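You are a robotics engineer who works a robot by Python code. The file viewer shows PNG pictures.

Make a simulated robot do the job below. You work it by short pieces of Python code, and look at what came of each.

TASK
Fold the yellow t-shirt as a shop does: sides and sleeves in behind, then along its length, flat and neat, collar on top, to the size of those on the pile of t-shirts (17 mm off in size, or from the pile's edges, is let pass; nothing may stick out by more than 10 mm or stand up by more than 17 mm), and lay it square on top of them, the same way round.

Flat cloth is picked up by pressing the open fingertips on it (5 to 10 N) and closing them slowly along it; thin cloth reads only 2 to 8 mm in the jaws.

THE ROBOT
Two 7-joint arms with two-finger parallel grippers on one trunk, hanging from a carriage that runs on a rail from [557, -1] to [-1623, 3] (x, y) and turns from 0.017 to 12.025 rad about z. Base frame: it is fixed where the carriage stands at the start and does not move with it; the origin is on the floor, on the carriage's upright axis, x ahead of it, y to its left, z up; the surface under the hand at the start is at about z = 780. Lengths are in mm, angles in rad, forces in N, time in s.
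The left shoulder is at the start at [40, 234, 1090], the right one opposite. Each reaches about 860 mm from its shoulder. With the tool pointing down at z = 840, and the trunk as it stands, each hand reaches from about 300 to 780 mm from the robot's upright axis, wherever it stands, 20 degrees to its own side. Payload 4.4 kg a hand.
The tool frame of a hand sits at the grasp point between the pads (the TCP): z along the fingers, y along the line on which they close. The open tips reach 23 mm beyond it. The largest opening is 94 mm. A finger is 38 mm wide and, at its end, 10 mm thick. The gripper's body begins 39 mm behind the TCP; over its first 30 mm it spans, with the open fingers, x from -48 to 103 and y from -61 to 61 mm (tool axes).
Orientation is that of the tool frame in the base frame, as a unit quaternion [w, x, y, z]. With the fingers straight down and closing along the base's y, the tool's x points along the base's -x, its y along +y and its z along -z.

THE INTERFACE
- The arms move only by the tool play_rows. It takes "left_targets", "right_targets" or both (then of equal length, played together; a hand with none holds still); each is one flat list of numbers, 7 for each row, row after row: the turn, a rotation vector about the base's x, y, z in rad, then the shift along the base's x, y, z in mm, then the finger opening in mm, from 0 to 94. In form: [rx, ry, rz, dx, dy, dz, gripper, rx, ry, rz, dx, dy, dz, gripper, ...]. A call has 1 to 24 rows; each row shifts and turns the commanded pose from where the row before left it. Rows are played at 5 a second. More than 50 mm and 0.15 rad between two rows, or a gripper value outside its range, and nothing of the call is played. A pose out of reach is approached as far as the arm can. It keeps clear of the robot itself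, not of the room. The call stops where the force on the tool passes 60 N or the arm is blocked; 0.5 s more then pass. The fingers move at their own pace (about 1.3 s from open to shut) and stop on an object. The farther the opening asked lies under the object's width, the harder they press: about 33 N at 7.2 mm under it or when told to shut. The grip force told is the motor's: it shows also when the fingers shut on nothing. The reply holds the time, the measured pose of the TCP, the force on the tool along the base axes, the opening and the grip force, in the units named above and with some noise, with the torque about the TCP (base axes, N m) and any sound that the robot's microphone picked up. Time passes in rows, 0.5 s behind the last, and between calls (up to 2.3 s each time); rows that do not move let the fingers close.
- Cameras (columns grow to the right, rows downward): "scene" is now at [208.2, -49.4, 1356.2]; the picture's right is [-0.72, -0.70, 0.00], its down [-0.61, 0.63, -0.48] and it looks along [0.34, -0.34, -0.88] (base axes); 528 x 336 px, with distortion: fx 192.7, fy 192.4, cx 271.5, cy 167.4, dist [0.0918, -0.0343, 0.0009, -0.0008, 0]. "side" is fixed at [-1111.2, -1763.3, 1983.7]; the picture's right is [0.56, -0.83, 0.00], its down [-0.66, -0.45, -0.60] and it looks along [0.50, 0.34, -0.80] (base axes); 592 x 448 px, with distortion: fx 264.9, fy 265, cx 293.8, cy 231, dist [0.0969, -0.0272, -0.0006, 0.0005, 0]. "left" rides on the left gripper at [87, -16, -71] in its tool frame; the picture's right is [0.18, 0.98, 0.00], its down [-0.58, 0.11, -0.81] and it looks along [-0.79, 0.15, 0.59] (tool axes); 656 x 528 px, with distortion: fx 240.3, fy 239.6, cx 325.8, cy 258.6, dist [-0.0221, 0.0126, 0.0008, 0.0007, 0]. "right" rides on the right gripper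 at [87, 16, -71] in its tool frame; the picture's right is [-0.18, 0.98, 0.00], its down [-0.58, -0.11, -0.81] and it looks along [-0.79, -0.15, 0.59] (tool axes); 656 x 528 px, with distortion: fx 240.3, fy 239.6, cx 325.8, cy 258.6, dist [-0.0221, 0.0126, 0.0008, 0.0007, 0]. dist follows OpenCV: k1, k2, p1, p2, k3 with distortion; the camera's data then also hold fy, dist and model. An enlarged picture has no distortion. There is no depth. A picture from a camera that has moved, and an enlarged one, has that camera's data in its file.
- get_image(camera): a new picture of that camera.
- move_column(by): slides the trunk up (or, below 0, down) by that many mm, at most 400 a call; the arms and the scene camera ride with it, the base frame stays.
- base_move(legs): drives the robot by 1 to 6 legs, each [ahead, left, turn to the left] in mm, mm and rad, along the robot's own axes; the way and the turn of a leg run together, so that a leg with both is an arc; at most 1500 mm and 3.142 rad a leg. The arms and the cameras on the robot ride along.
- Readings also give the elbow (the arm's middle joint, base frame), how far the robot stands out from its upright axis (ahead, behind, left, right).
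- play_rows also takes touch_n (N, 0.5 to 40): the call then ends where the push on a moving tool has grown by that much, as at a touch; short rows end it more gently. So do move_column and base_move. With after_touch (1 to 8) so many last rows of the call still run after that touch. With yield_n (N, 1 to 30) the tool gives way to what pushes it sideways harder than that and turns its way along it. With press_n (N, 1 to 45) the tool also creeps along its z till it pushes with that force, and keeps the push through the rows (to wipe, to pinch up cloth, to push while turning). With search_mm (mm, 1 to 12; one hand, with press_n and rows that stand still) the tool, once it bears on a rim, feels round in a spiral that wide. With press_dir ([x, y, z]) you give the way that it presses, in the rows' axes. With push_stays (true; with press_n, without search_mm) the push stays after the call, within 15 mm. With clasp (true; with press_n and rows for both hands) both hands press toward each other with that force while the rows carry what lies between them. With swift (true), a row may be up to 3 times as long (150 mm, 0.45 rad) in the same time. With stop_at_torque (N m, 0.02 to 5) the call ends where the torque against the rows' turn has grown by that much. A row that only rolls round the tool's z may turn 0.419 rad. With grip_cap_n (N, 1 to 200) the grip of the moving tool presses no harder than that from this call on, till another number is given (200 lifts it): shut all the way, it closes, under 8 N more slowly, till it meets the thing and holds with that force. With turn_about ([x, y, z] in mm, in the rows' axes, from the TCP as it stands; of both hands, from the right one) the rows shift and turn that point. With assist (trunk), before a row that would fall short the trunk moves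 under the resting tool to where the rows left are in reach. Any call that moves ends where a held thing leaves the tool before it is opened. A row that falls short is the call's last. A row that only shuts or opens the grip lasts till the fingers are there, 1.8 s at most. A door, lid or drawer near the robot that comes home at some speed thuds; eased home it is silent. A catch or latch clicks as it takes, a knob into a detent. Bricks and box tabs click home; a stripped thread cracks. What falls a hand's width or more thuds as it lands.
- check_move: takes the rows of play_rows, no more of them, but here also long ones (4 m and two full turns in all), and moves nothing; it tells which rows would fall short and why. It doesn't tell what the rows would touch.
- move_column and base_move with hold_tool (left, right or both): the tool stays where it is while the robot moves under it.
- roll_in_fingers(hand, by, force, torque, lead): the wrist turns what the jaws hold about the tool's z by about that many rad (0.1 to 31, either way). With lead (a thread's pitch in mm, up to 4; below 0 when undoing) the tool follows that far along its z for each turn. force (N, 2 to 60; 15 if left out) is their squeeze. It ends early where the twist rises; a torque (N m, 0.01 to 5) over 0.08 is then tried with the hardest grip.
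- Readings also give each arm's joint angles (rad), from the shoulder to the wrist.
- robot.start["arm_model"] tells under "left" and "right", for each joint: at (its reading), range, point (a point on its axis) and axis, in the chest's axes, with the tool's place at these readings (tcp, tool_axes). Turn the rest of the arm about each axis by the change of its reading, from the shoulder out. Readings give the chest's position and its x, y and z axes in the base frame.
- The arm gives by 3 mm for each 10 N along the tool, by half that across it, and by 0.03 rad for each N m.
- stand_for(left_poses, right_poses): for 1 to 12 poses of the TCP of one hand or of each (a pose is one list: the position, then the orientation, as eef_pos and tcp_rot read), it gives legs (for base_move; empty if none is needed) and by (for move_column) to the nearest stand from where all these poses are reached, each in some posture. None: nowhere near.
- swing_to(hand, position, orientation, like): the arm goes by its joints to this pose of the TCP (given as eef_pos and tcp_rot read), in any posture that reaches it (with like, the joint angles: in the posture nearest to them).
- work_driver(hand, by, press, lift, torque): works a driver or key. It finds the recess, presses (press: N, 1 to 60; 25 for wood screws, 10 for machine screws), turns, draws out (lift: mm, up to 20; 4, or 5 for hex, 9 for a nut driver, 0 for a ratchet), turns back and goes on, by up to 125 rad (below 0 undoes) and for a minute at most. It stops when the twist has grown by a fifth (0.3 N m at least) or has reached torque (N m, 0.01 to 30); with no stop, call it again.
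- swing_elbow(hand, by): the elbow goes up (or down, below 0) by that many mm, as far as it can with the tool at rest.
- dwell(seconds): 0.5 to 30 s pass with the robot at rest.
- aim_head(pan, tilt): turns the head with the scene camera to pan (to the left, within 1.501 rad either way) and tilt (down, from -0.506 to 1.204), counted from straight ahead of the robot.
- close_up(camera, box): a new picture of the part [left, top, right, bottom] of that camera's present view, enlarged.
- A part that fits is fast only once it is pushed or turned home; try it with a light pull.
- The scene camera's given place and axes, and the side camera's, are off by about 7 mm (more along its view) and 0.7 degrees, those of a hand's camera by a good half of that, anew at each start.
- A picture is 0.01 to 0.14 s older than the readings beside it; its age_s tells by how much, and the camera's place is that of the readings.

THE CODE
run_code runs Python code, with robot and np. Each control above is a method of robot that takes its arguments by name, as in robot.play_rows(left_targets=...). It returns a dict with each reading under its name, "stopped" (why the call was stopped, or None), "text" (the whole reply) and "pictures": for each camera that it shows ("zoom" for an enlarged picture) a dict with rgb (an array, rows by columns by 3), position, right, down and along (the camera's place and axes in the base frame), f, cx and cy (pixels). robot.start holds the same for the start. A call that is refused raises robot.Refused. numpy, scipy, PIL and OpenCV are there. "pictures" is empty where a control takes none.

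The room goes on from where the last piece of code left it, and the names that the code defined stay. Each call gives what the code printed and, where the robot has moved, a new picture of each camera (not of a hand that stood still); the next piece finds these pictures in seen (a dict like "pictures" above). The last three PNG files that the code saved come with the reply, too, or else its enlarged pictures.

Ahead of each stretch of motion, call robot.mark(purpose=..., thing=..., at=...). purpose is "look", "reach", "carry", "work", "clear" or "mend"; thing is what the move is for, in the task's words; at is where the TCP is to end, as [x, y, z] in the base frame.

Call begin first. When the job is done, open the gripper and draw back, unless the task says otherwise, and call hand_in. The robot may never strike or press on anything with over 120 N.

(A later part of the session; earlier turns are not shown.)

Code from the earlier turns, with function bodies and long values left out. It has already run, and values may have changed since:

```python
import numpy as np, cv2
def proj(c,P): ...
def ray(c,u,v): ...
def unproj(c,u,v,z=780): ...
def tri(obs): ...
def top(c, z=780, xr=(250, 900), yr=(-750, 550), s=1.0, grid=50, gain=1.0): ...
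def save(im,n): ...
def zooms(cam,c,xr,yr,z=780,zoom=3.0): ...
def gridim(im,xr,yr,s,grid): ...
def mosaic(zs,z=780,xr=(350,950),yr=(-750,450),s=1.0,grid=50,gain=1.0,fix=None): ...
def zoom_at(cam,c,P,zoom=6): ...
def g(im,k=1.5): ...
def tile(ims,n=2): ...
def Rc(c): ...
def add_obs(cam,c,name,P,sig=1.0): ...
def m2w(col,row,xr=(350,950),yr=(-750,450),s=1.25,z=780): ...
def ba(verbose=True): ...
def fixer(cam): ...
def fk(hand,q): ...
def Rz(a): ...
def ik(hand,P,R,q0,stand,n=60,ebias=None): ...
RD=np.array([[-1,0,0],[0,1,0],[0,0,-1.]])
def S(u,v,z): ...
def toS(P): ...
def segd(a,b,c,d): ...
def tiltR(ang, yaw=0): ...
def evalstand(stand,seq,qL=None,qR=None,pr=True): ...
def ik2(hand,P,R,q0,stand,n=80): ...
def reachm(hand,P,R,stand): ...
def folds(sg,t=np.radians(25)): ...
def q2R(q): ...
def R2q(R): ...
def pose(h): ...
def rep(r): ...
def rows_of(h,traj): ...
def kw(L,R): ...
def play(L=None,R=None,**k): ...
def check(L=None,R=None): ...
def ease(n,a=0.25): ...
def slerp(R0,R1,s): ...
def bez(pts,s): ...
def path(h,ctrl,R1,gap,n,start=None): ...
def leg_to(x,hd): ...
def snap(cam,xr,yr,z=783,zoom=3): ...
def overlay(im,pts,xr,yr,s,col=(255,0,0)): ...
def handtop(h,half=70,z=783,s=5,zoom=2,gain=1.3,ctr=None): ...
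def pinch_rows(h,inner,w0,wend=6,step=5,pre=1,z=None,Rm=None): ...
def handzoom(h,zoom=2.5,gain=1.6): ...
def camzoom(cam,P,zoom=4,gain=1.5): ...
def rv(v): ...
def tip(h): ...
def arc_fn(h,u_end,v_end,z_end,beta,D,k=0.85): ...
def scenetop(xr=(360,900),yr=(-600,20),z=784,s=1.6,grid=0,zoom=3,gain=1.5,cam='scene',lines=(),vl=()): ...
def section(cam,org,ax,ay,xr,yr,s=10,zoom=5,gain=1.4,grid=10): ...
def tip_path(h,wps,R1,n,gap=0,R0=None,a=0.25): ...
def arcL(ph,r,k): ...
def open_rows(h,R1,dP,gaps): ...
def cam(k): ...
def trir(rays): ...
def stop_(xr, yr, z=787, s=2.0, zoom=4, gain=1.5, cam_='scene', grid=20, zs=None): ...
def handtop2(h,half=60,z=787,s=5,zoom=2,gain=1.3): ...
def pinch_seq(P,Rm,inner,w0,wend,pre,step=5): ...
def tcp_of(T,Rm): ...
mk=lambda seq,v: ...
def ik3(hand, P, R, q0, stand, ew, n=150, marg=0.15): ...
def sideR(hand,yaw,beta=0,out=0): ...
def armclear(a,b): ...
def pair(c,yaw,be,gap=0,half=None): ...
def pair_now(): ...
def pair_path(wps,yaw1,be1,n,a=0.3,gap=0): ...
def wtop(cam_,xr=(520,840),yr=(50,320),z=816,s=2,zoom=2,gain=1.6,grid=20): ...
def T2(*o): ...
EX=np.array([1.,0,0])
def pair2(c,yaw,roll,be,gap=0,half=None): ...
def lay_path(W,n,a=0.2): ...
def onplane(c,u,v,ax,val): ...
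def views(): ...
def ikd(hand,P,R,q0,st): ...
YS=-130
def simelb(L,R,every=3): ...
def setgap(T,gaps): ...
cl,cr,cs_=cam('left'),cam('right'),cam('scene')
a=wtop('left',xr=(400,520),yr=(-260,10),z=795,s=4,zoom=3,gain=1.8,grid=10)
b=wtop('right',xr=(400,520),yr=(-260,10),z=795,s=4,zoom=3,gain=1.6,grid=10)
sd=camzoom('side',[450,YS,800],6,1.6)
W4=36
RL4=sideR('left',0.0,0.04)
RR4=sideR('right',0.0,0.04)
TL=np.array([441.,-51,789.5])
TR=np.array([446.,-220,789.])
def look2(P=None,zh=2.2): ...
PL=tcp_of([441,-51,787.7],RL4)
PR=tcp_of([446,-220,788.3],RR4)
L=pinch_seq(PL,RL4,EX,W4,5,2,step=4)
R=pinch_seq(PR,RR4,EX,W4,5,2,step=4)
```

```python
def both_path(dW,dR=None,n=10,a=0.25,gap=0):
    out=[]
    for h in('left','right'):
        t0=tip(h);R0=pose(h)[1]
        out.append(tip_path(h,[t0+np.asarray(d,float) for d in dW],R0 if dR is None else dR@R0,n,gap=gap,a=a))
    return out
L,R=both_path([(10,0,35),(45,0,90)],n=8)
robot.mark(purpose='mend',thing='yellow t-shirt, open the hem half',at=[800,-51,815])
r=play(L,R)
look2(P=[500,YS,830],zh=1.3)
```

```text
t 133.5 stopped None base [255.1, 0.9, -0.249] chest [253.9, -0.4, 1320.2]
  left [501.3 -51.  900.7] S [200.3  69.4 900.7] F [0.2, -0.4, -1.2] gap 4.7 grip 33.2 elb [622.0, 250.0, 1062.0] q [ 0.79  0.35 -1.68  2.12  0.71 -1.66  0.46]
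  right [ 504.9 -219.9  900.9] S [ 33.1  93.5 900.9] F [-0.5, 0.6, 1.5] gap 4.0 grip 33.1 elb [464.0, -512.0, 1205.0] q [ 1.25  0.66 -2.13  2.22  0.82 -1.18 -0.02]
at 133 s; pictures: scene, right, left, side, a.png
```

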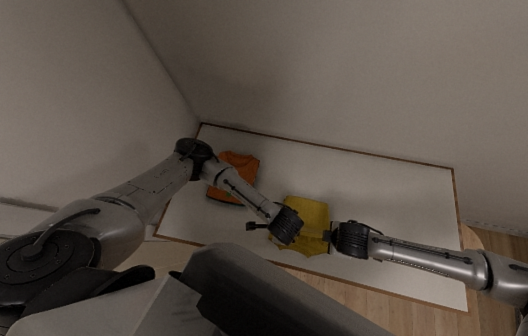

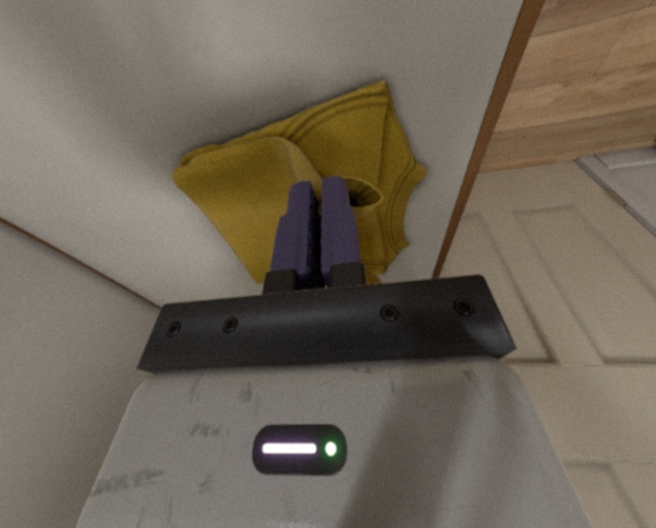

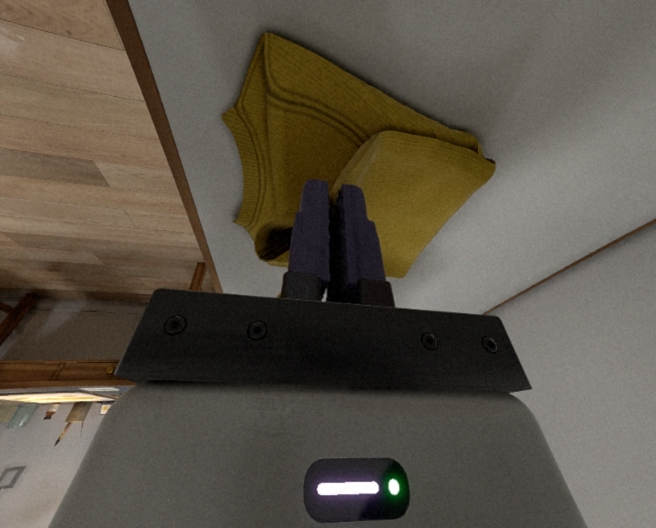

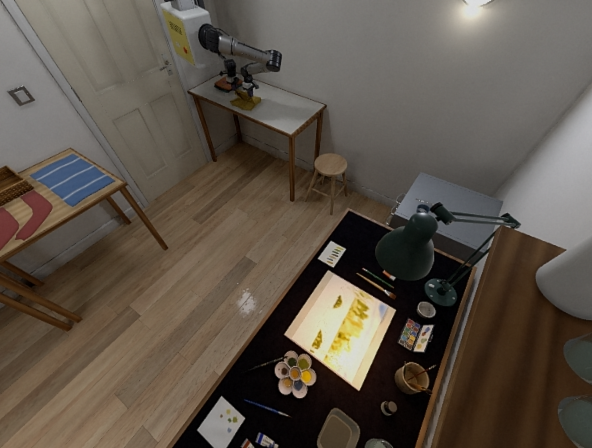

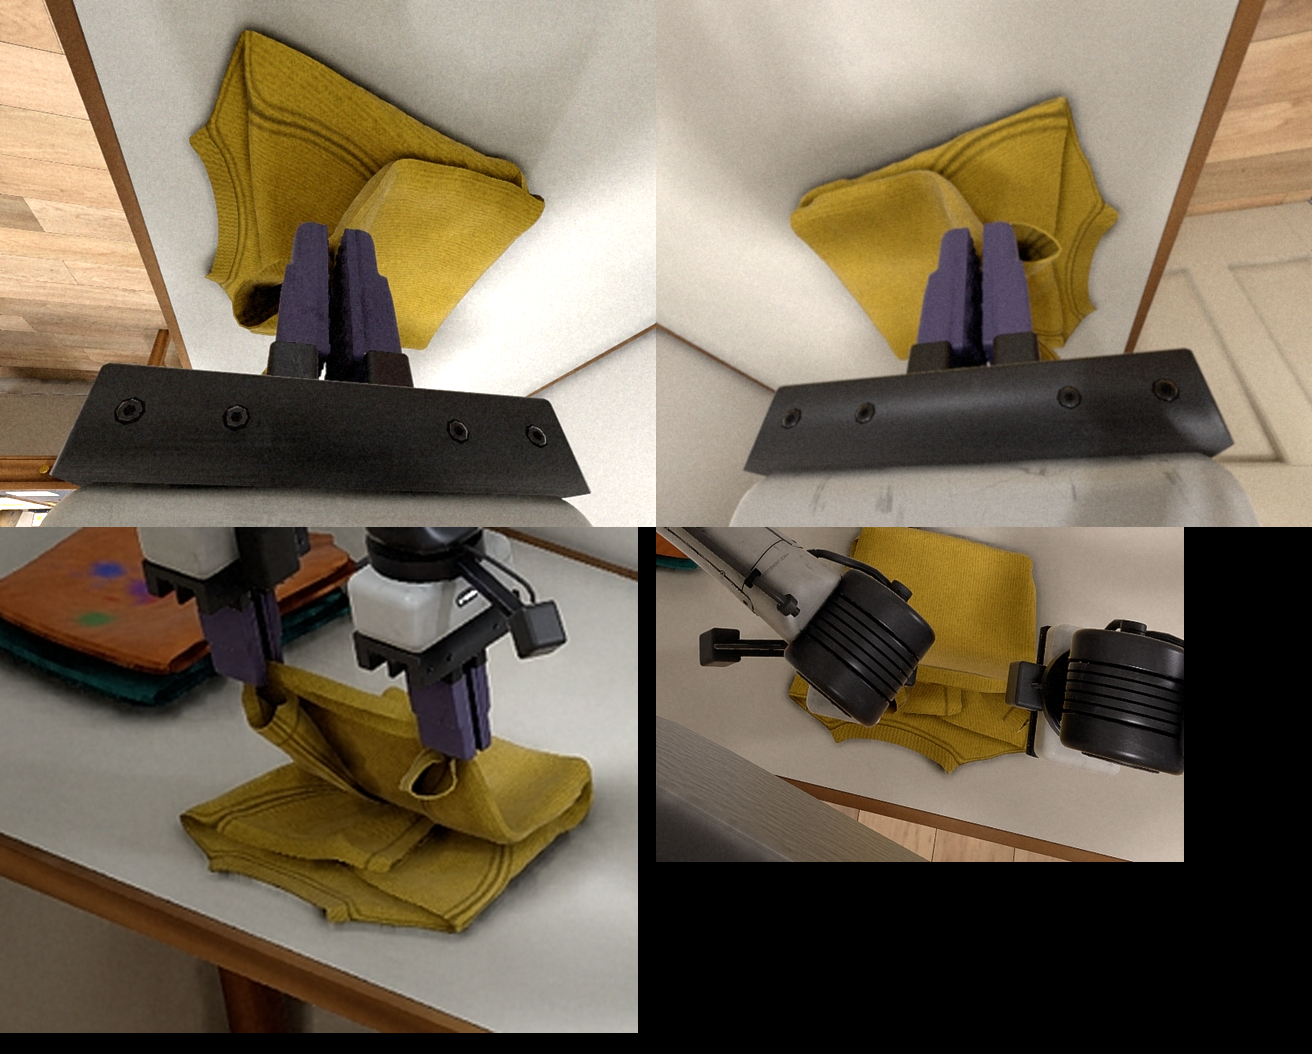

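```python
c=(tip('left')+tip('right'))/2
wp=[(560,925),(624,942),(690,924),(750,875),(785,825),(799,797)]
L,R=both_path([(x-c[0],0,z-c[2]) for x,z in wp],dR=rv([0,0.1,0]),n=18)
check(L,R);simelb(L,R,6)
r=play(L,R)
look2(P=[640,YS,800],zh=1.3)
save(wtop('scene',xr=(390,880),yr=(YS-160,YS+160),z=787,s=2.2,zoom=5,gain=1.6),'b.png')
```

```text
left_targets 18 max step 29.6 0.007
right_targets 18 max step 29.6 0.007
every row is in reach
5 0 0 [ 661.  269. 1116.] [ 498. -499. 1261.] [ 0.95  0.43 -1.52  2.07  0.97 -1.65  0.29] [ 1.43  0.6  -2.02  2.07  1.18 -1.18 -0.25]
11 0 0 [ 670.  258. 1126.] [ 550. -416. 1220.] [ 0.99  0.4  -1.47  1.53  1.07 -1.43 -0.18] [ 1.32  0.34 -1.95  1.37  1.44 -1.1  -0.71]
17 0 0 [ 658.  212. 1104.] [ 560. -331. 1157.] [ 0.94  0.27 -1.47  1.1   1.11 -1.26 -0.45] [ 1.15  0.11 -1.91  0.79  1.55 -1.07 -1.06]
t 137.6 stopped None base [255.1, 0.9, -0.249] chest [254.0, -0.5, 1320.3]
  left [797.9 -50.7 819.9] S [236.7 363.8 819.9] F [-0.6, 0.7, -0.3] gap 4.7 grip 32.7 elb [657.0, 213.0, 1103.0] q [ 0.93  0.28 -1.47  1.11  1.1  -1.26 -0.45]
  right [ 802.  -220.1  820.6] S [ 69.1 388.5 820.6] F [-0.6, 1.8, 2.5] gap 4.0 grip 33.2 elb [558.0, -333.0, 1155.0] q [ 1.14  0.11 -1.88  0.8   1.53 -1.07 -1.06]
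at 138 s; pictures: scene, right, left, side, a.png, b.png
```

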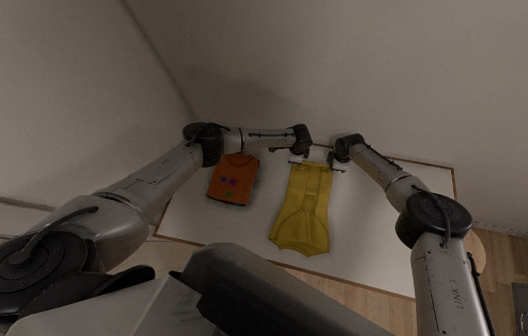

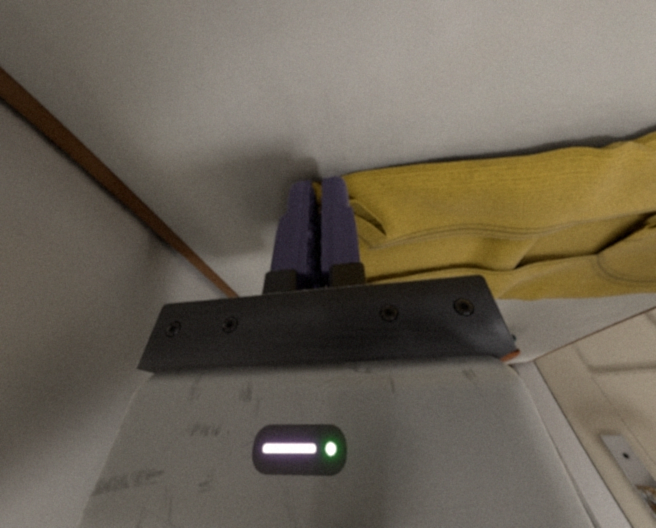

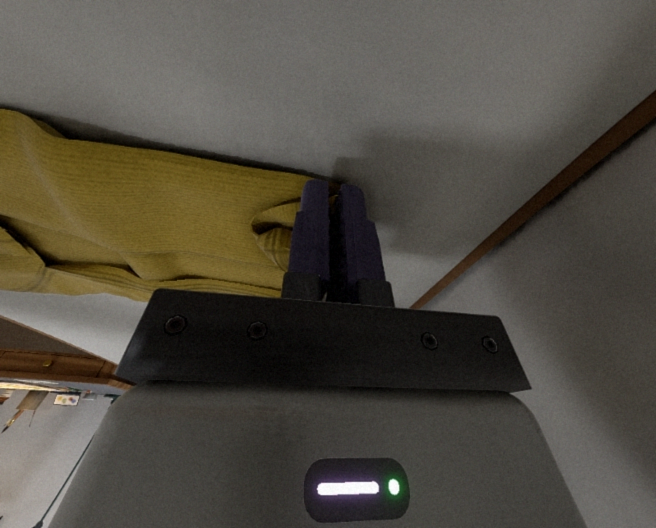

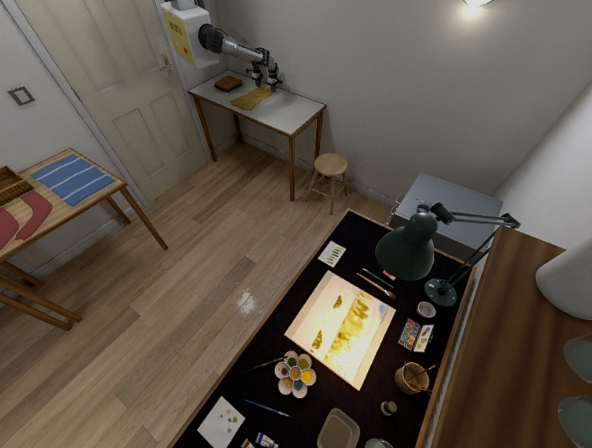

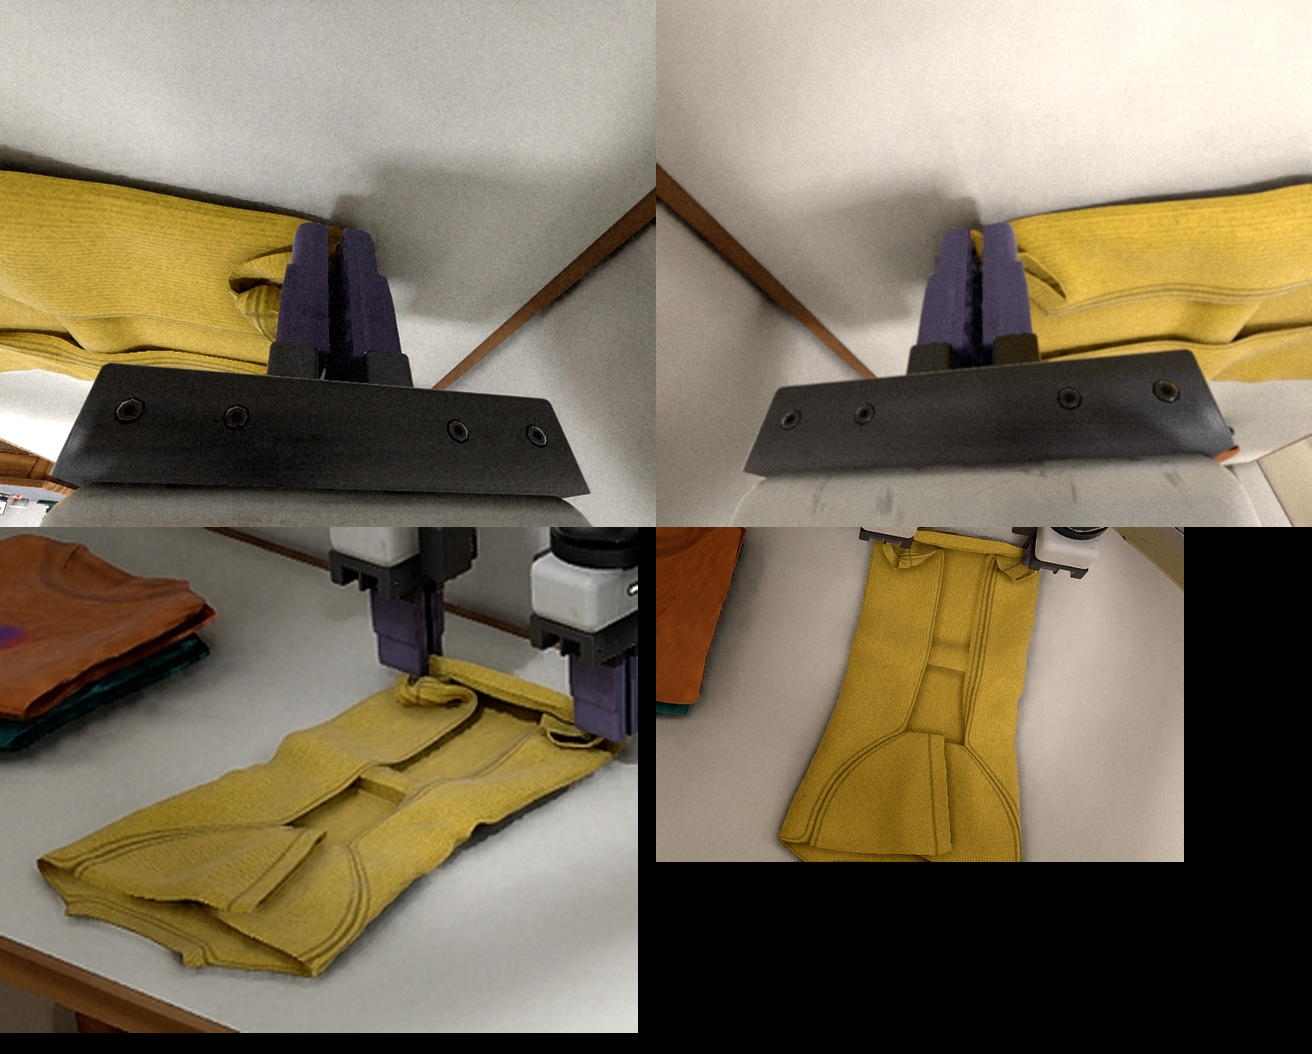

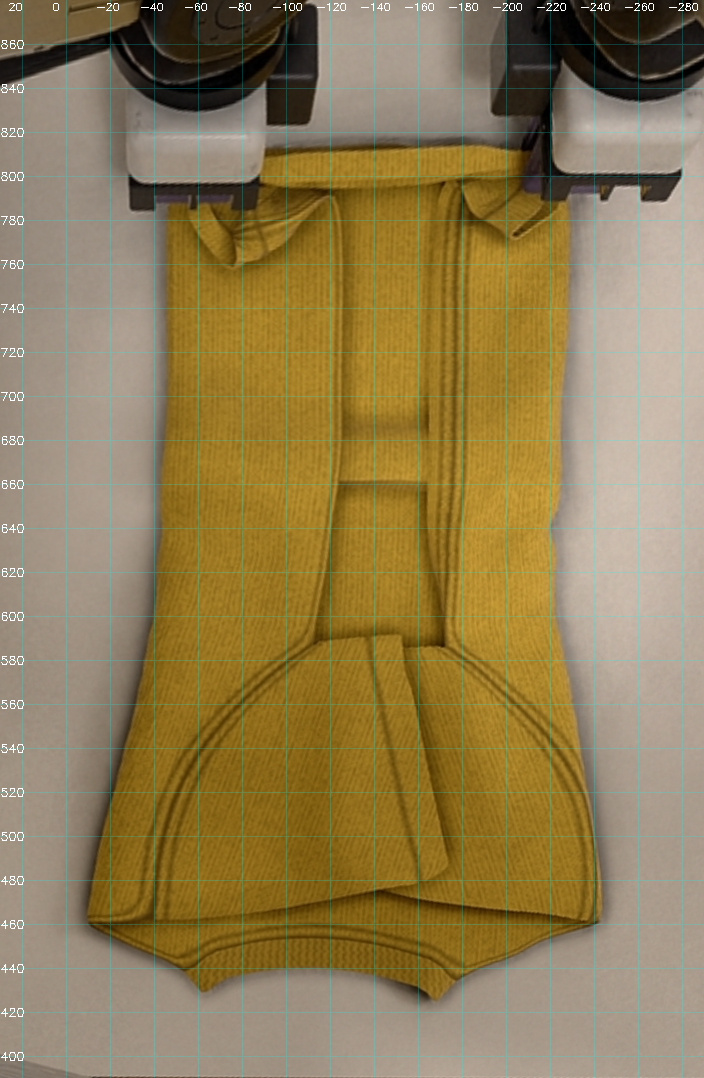

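```python
gs=[18,34,44,44]
L=open_rows('left',sideR('left',0,0.1),[2,0,1],gs);R=open_rows('right',sideR('right',0,0.1),[2,0,1],gs)
r=play(L,R)
look2(P=[780,YS,800],zh=1.6)
```

```text
t 139.0 stopped None base [255.1, 0.9, -0.249] chest [253.9, -0.5, 1319.7]
  left [796.1 -51.3 820.6] S [235.9 362.  820.6] F [1.4, 0.1, 0.0] gap 43.6 grip 0.0 elb [656.0, 226.0, 1102.0] q [ 0.93  0.31 -1.51  1.23  0.93 -1.22 -0.3 ]
  right [ 800.3 -220.5  820.9] S [ 68.5 386.8 820.9] F [0.0, 0.0, 2.6] gap 43.9 grip 0.0 elb [554.0, -363.0, 1166.0] q [ 1.18  0.19 -1.96  1.    1.39 -0.9  -0.86]
at 139 s; pictures: scene, right, left, side, a.png
```

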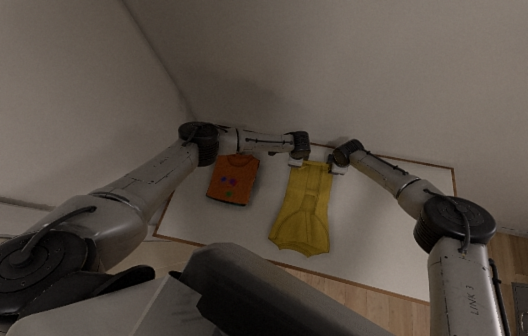

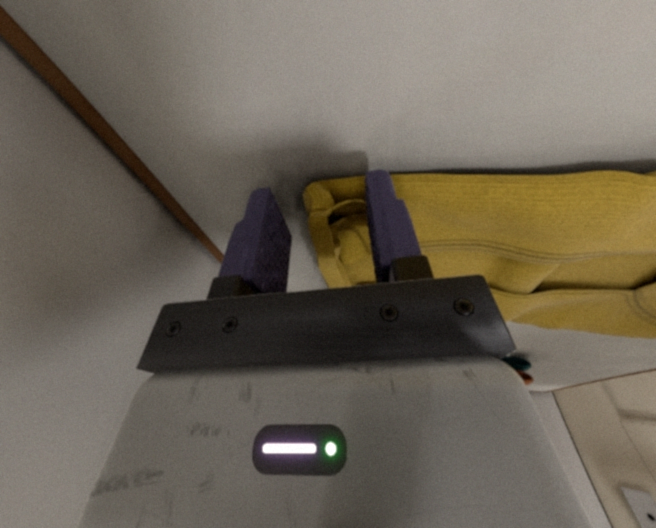

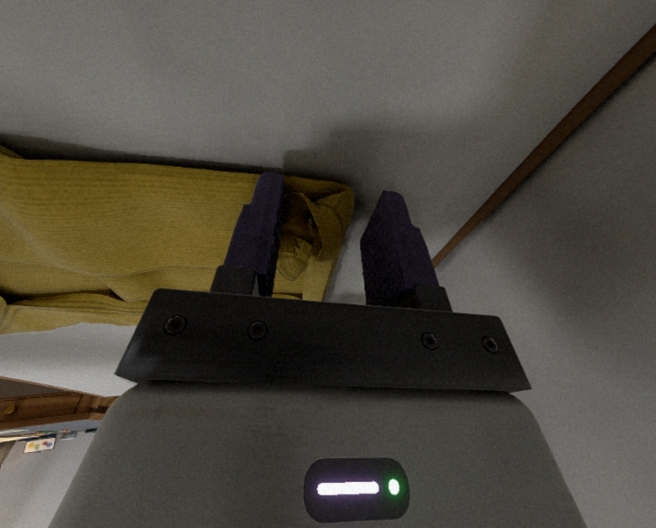

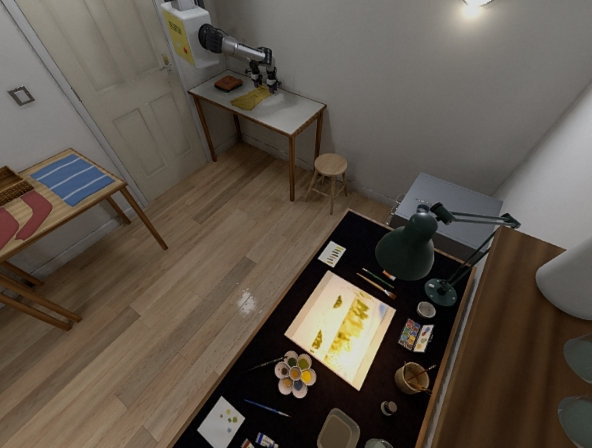

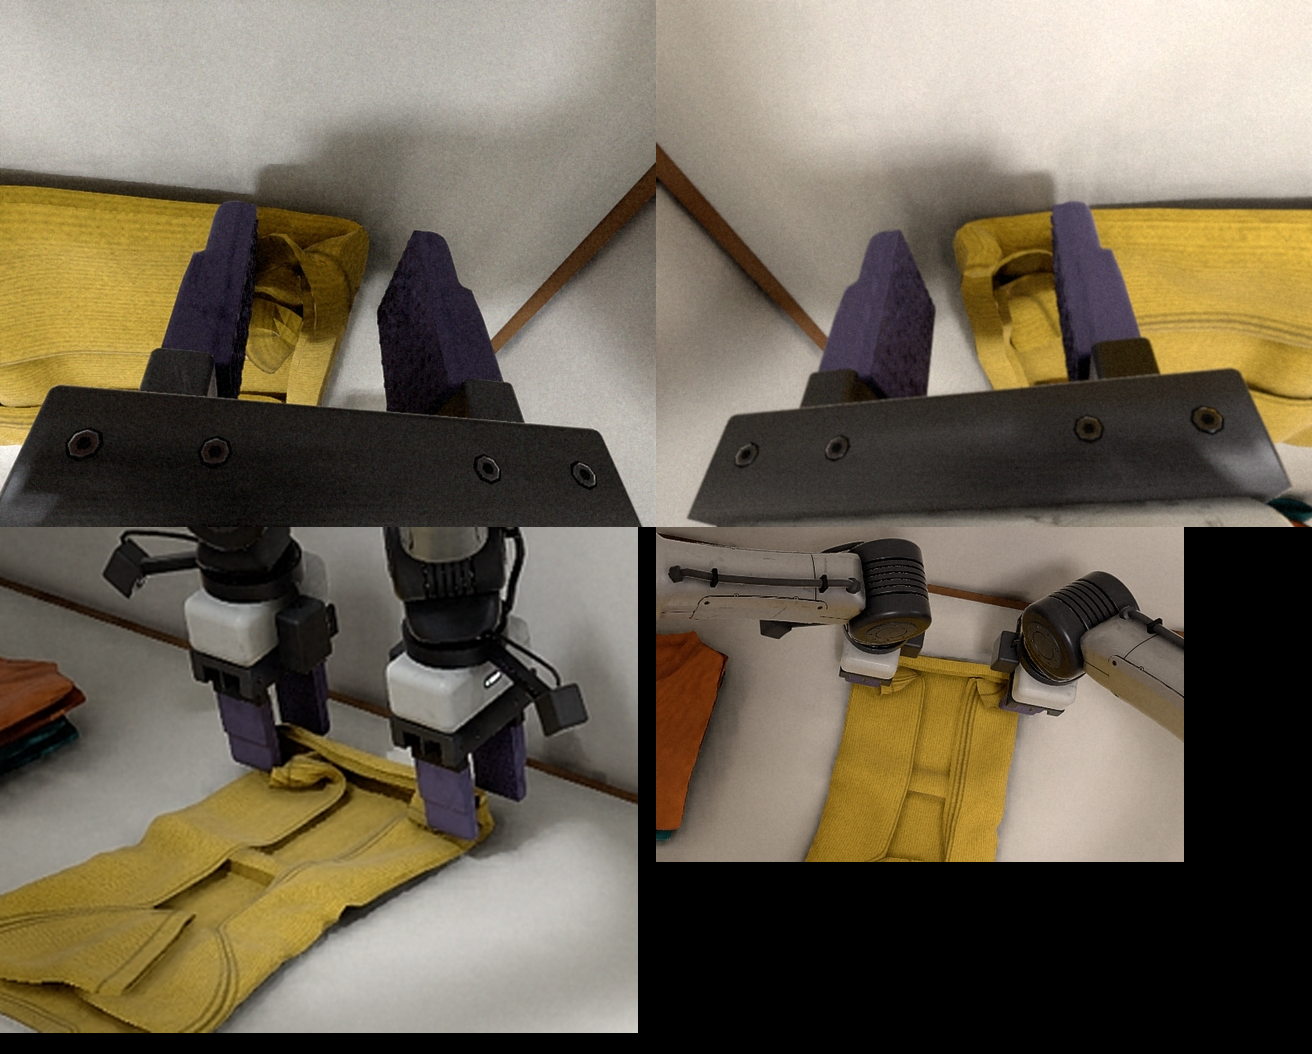

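```python
def finger_pose(h,xn,y,z,gap,be,yaw=0):
    Rm=sideR(h,yaw,be); d=Rz(yaw)@np.array([np.cos(be),0,np.sin(be)])
    return (tcp_of(np.array([xn,y,z])+d*gap/2,Rm),Rm,gap)
seq=[(775,806,55,.11),(763,812,68,.12),(752,808,74,.13),(750,797,74,.14),(752,793,74,.15),(764,793,70,.16),(778,795,62,.18),(792,797,54,.2),(806,797,46,.22),(820,796,38,.24),(833,794,32,.25),(842,794,28,.25),(843,806,28,.25),(835,826,28,.22)]
ysL=[-58,-68]+[-72]*12;ysR=[-218,-214]+[-213]*12
L=[finger_pose('left',x,y,z,gp,be) for (x,z,gp,be),y in zip(seq,ysL)];R=[finger_pose('right',x+4,y,z,gp,be) for (x,z,gp,be),y in zip(seq,ysR)]
check(L,R)
robot.mark(purpose='mend',thing='yellow t-shirt, stroke the hem flat',at=[float(x) for x in L[-1][0]])
r=play(L,R)
look2(P=[780,YS,800],zh=1.3)
```

```text
left_targets 14 max step 21.0 0.03
right_targets 14 max step 21.0 0.03
every row is in reach
t 142.3 stopped None base [255.1, 0.9, -0.249] chest [253.9, -0.5, 1319.8]
  left [843.9 -71.1 851.2] S [222.1 411.9 851.2] F [0.7, 0.0, -0.2] gap 28.1 grip 0.2 elb [669.0, 203.0, 1121.0] q [ 1.    0.26 -1.52  1.14  0.87 -1.19 -0.3 ]
  right [ 847.2 -213.2  851.8] S [ 81.4 432.5 851.8] F [0.5, -1.3, 2.4] gap 28.4 grip 0.0 elb [565.0, -346.0, 1178.0] q [ 1.22  0.14 -1.94  0.92  1.34 -0.86 -0.85]
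at 142 s; pictures: scene, right, left, side, a.png
```

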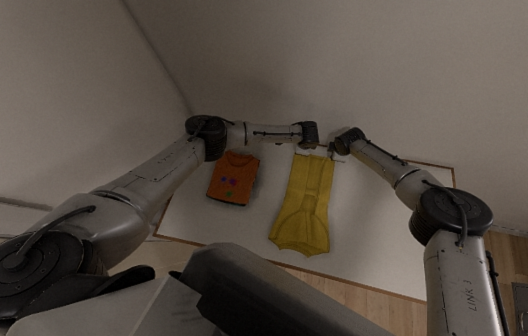

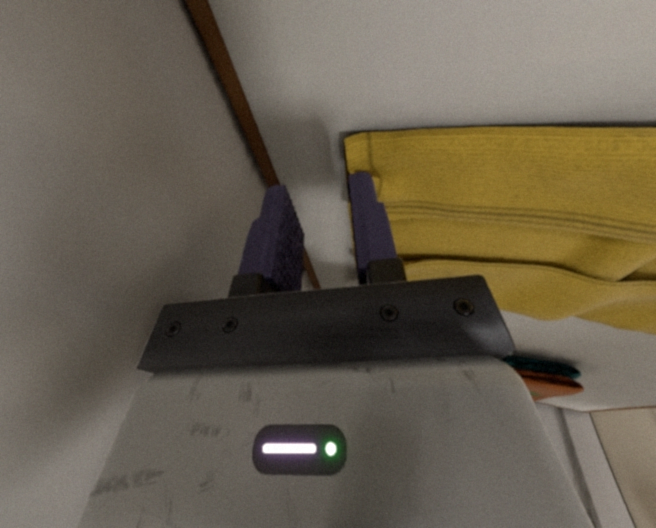

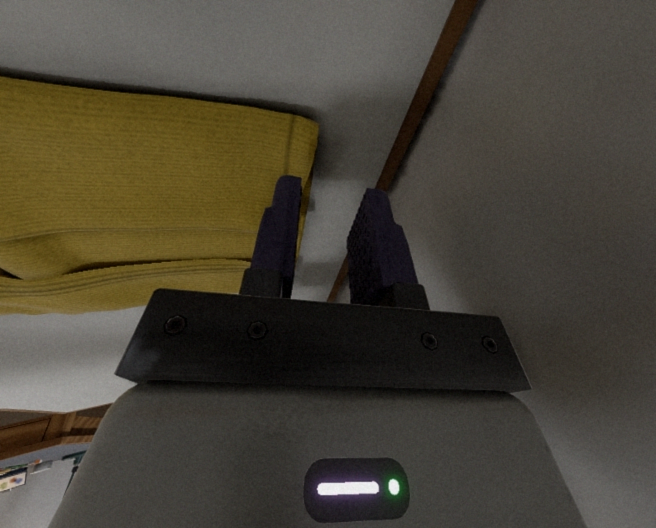

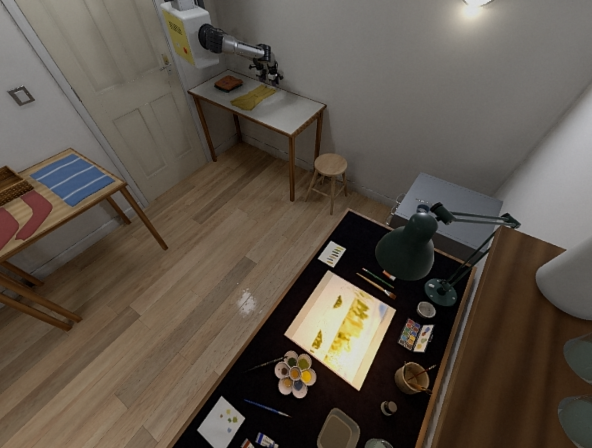

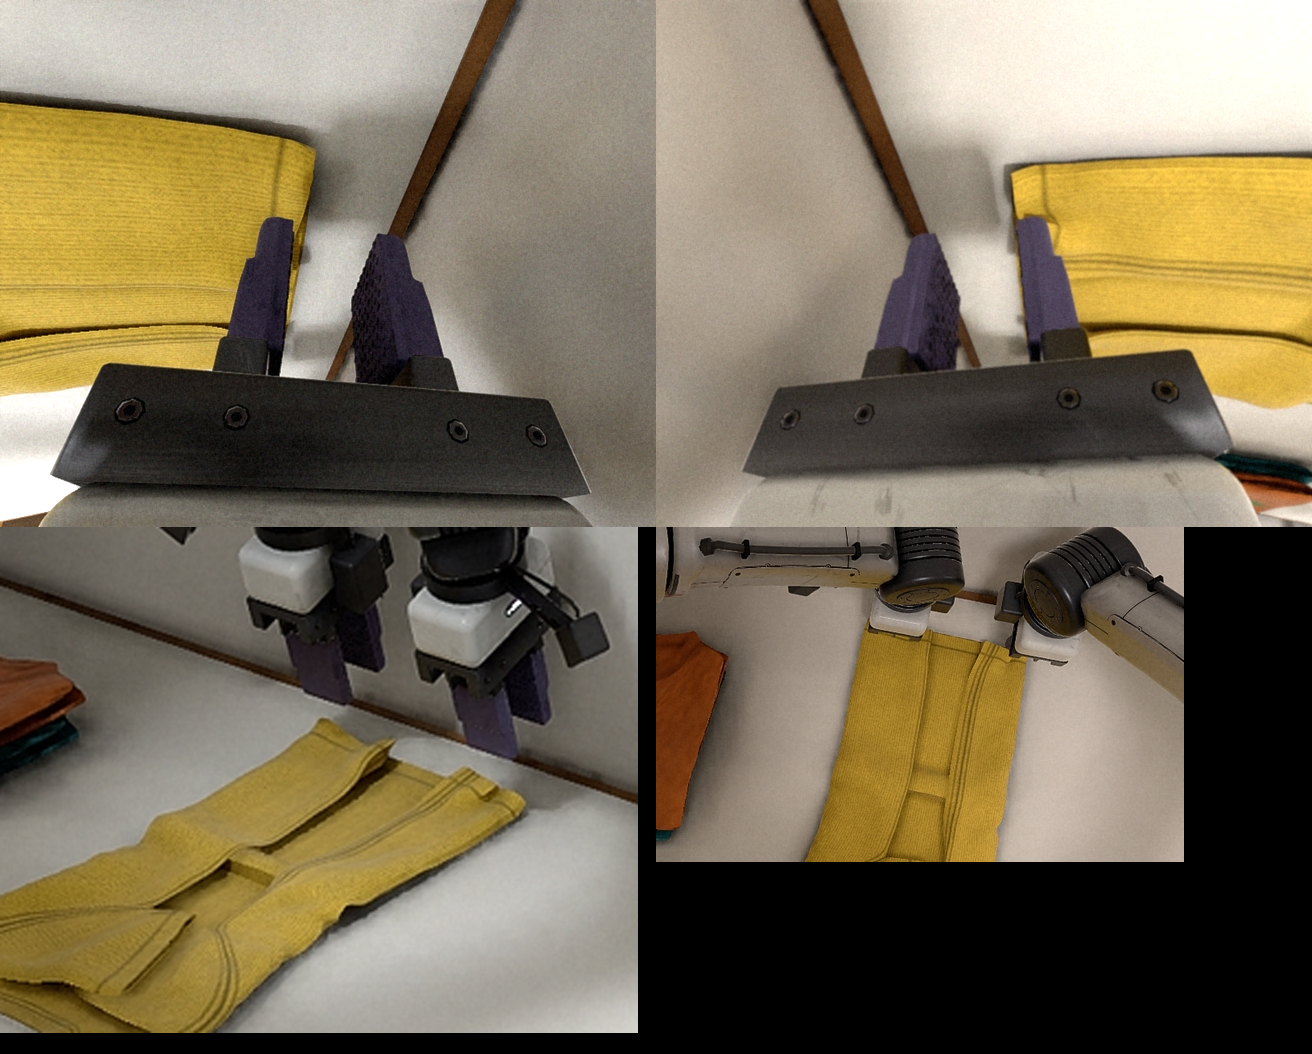

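```python
def RZ(yaw): return Rz(yaw)@RD
YC1=np.arctan2(21,106)
cuffT=np.array([485,-173.,0]);cdir=np.array([np.cos(YC1),np.sin(YC1),0]);nL=np.array([cdir[1],-cdir[0],0])
W5=36
GL=cuffT+cdir*34-nL*(6+W5/2)
L=tip_path('left',[[700,-100,860],GL+[25,3,838],GL+[0,0,815]],RZ(YC1),18,gap=W5)
R=tip_path('right',[[700,-270,865],[520,-320,860]],RZ(-0.2),18,gap=W5)
check(L,R);simelb(L,R,6)
robot.mark(purpose='mend',thing='yellow t-shirt, take the upper sleeve',at=[float(x) for x in GL+[0,0,811]])
r=play(L,R)
look2(P=[520,-130,790],zh=1.3)
save(tile([wtop('scene',xr=(410,650),yr=(-260,10),z=790,s=3,zoom=5,gain=1.6,grid=10),wtop('left',xr=(410,650),yr=(-260,10),z=790,s=3,zoom=2,gain=1.6,grid=10)]),'b.png')
```

```text
left_targets 18 max step 31.9 0.125
right_targets 18 max step 25.6 0.125
every row is in reach
5 0 0 [ 652.  218. 1095.] [ 534. -434. 1208.] [ 0.9   0.28 -1.44  1.49  0.77 -1.47  0.42] [ 1.29  0.39 -1.97  1.42  1.16 -0.98 -0.07]
11 0 0 [ 570.  185. 1017.] [ 451. -523. 1207.] [ 0.61  0.14 -1.37  1.73  0.58 -1.75  1.35] [ 1.22  0.72 -1.93  1.88  1.02 -1.13  0.8 ]
17 0 0 [505. 183. 979.] [ 369. -566. 1198.] [ 0.41  0.09 -1.29  1.71  0.43 -1.72  1.78] [ 1.09  0.94 -1.9   2.1   0.91 -1.14  1.31]
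t 146.4 stopped None base [255.1, 0.9, -0.249] chest [254.0, -0.5, 1319.9]
  left [ 513.6 -143.8  837.8] S [109.7  92.9 837.8] F [-0.5, 1.5, 0.1] gap 36.0 grip 0.1 elb [502.0, 182.0, 978.0] q [ 0.4   0.09 -1.28  1.7   0.41 -1.73  1.77]
  right [ 520.6 -319.4  882.6] S [-63.8 121.2 882.6] F [-1.0, 0.2, 0.7] gap 36.5 grip 0.1 elb [367.0, -566.0, 1196.0] q [ 1.08  0.94 -1.89  2.1   0.9  -1.14  1.31]
at 146 s; pictures: scene, right, left, side, a.png, b.png
```

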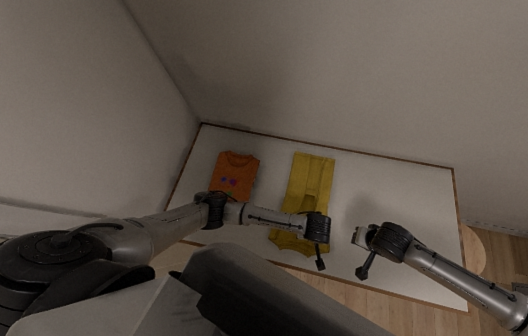

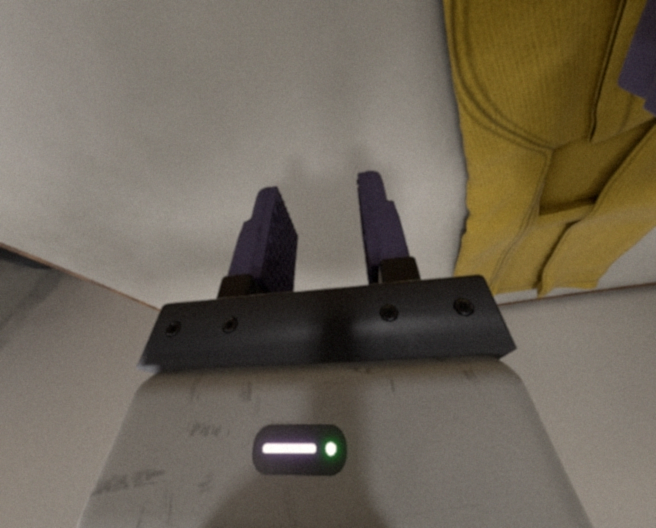

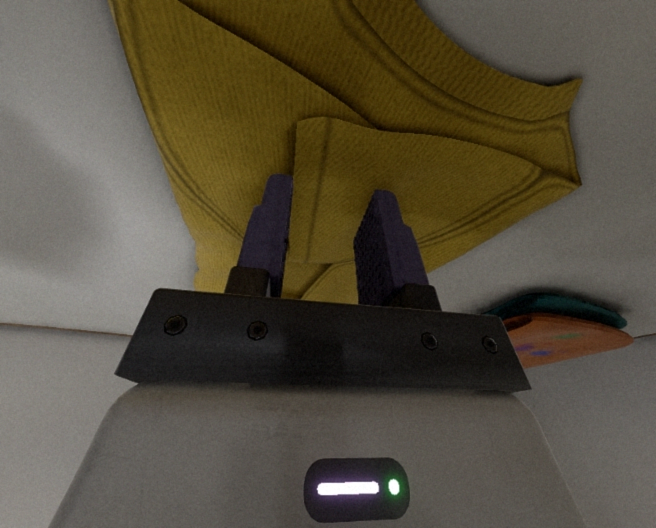

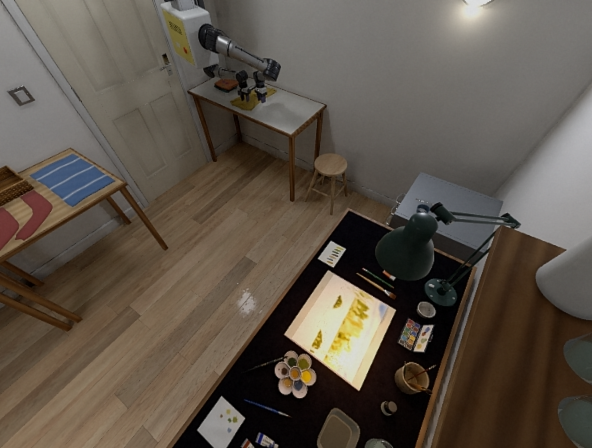

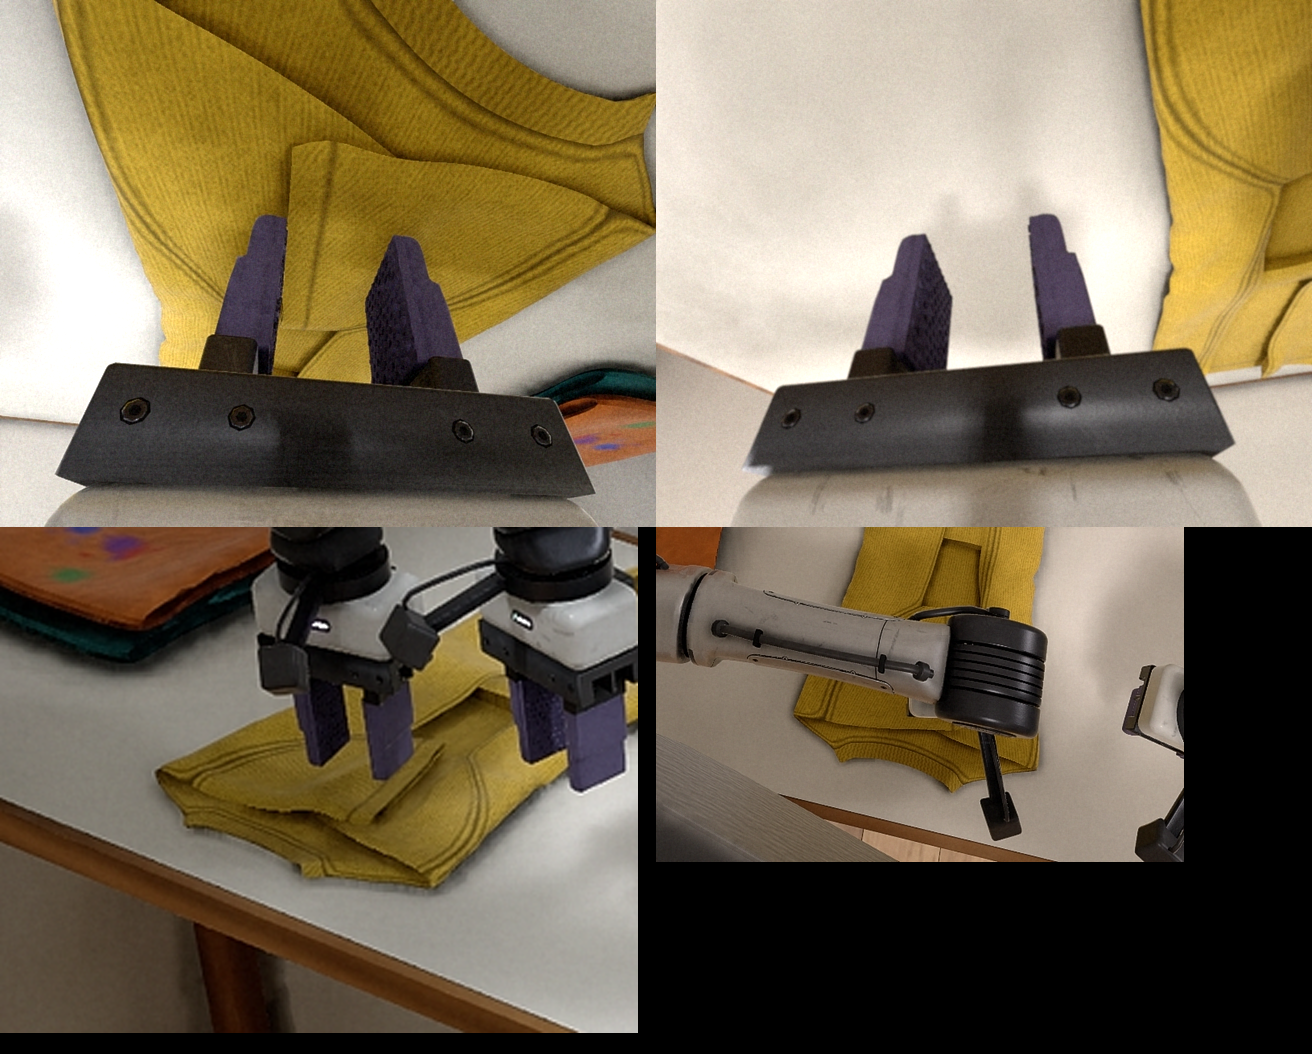

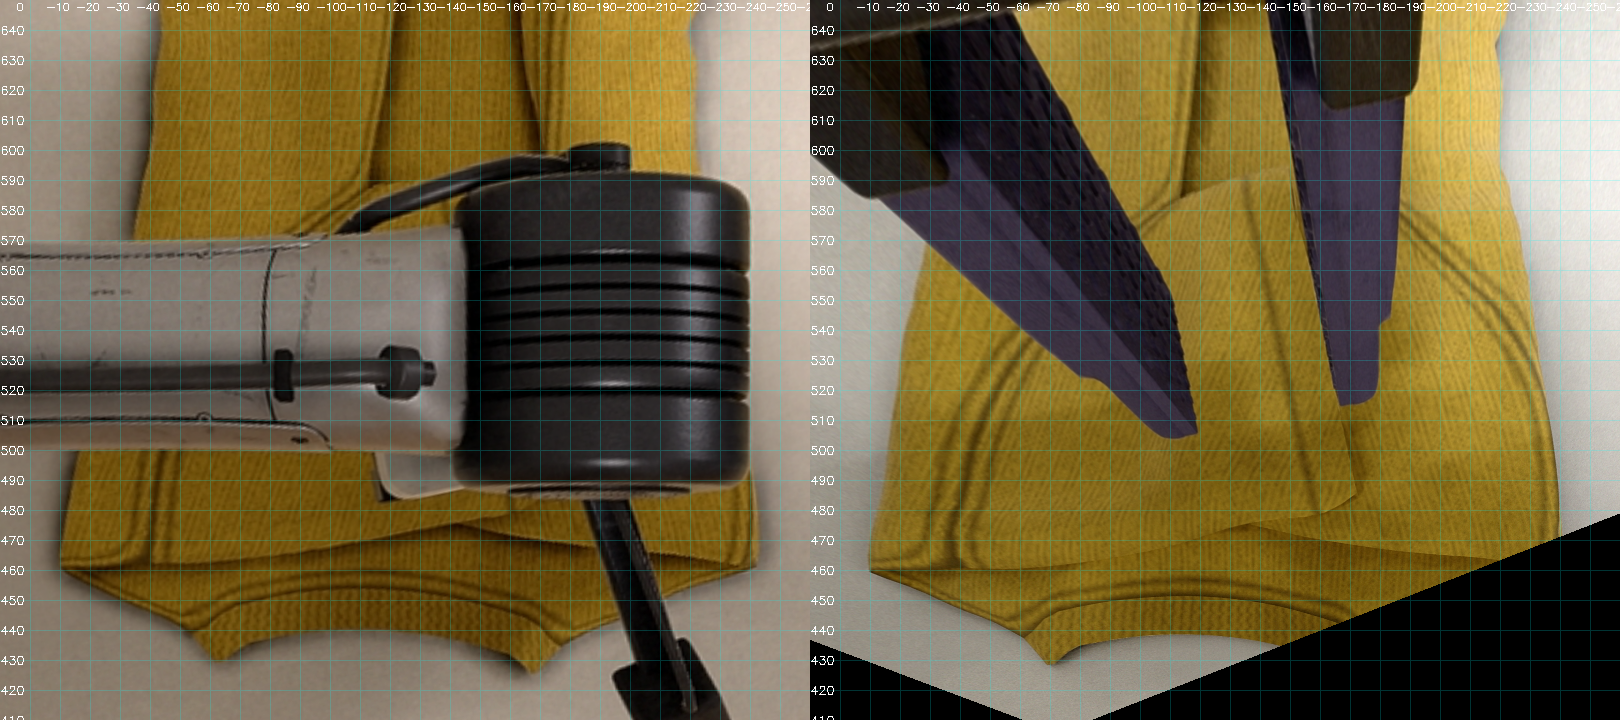

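```python
save(wtop('scene',xr=(400,880),yr=(-300,40),z=786,s=2,zoom=3,gain=1.6),'a.png')
save(tile([handzoom('left',1.0,1.8),handzoom('right',1.0),handzoom('left',2.2,1.8),camzoom('side',[600,-130,790],6,1.7)]),'b.png')
save(wtop('right',xr=(400,700),yr=(-300,40),z=788,s=3,zoom=2,gain=1.3),'c.png')
print(pose('left'),pose('right'))
```

```text
(array([ 513.6, -143.8,  837.8]), array([[-0.98116938, -0.19314093,  0.00179701],
       [-0.19313693,  0.98116938,  0.00218523],
       [-0.00218523,  0.00179701, -0.999996  ]]), 36.0) (array([ 520.6, -319.4,  882.6]), array([[-0.9799827 ,  0.19898704,  0.00616978],
       [ 0.19899904,  0.9799987 ,  0.00138995],
       [-0.0057698 ,  0.00258991, -0.99998   ]]), 36.5)
at 146 s; pictures: a.png, b.png, c.png
```

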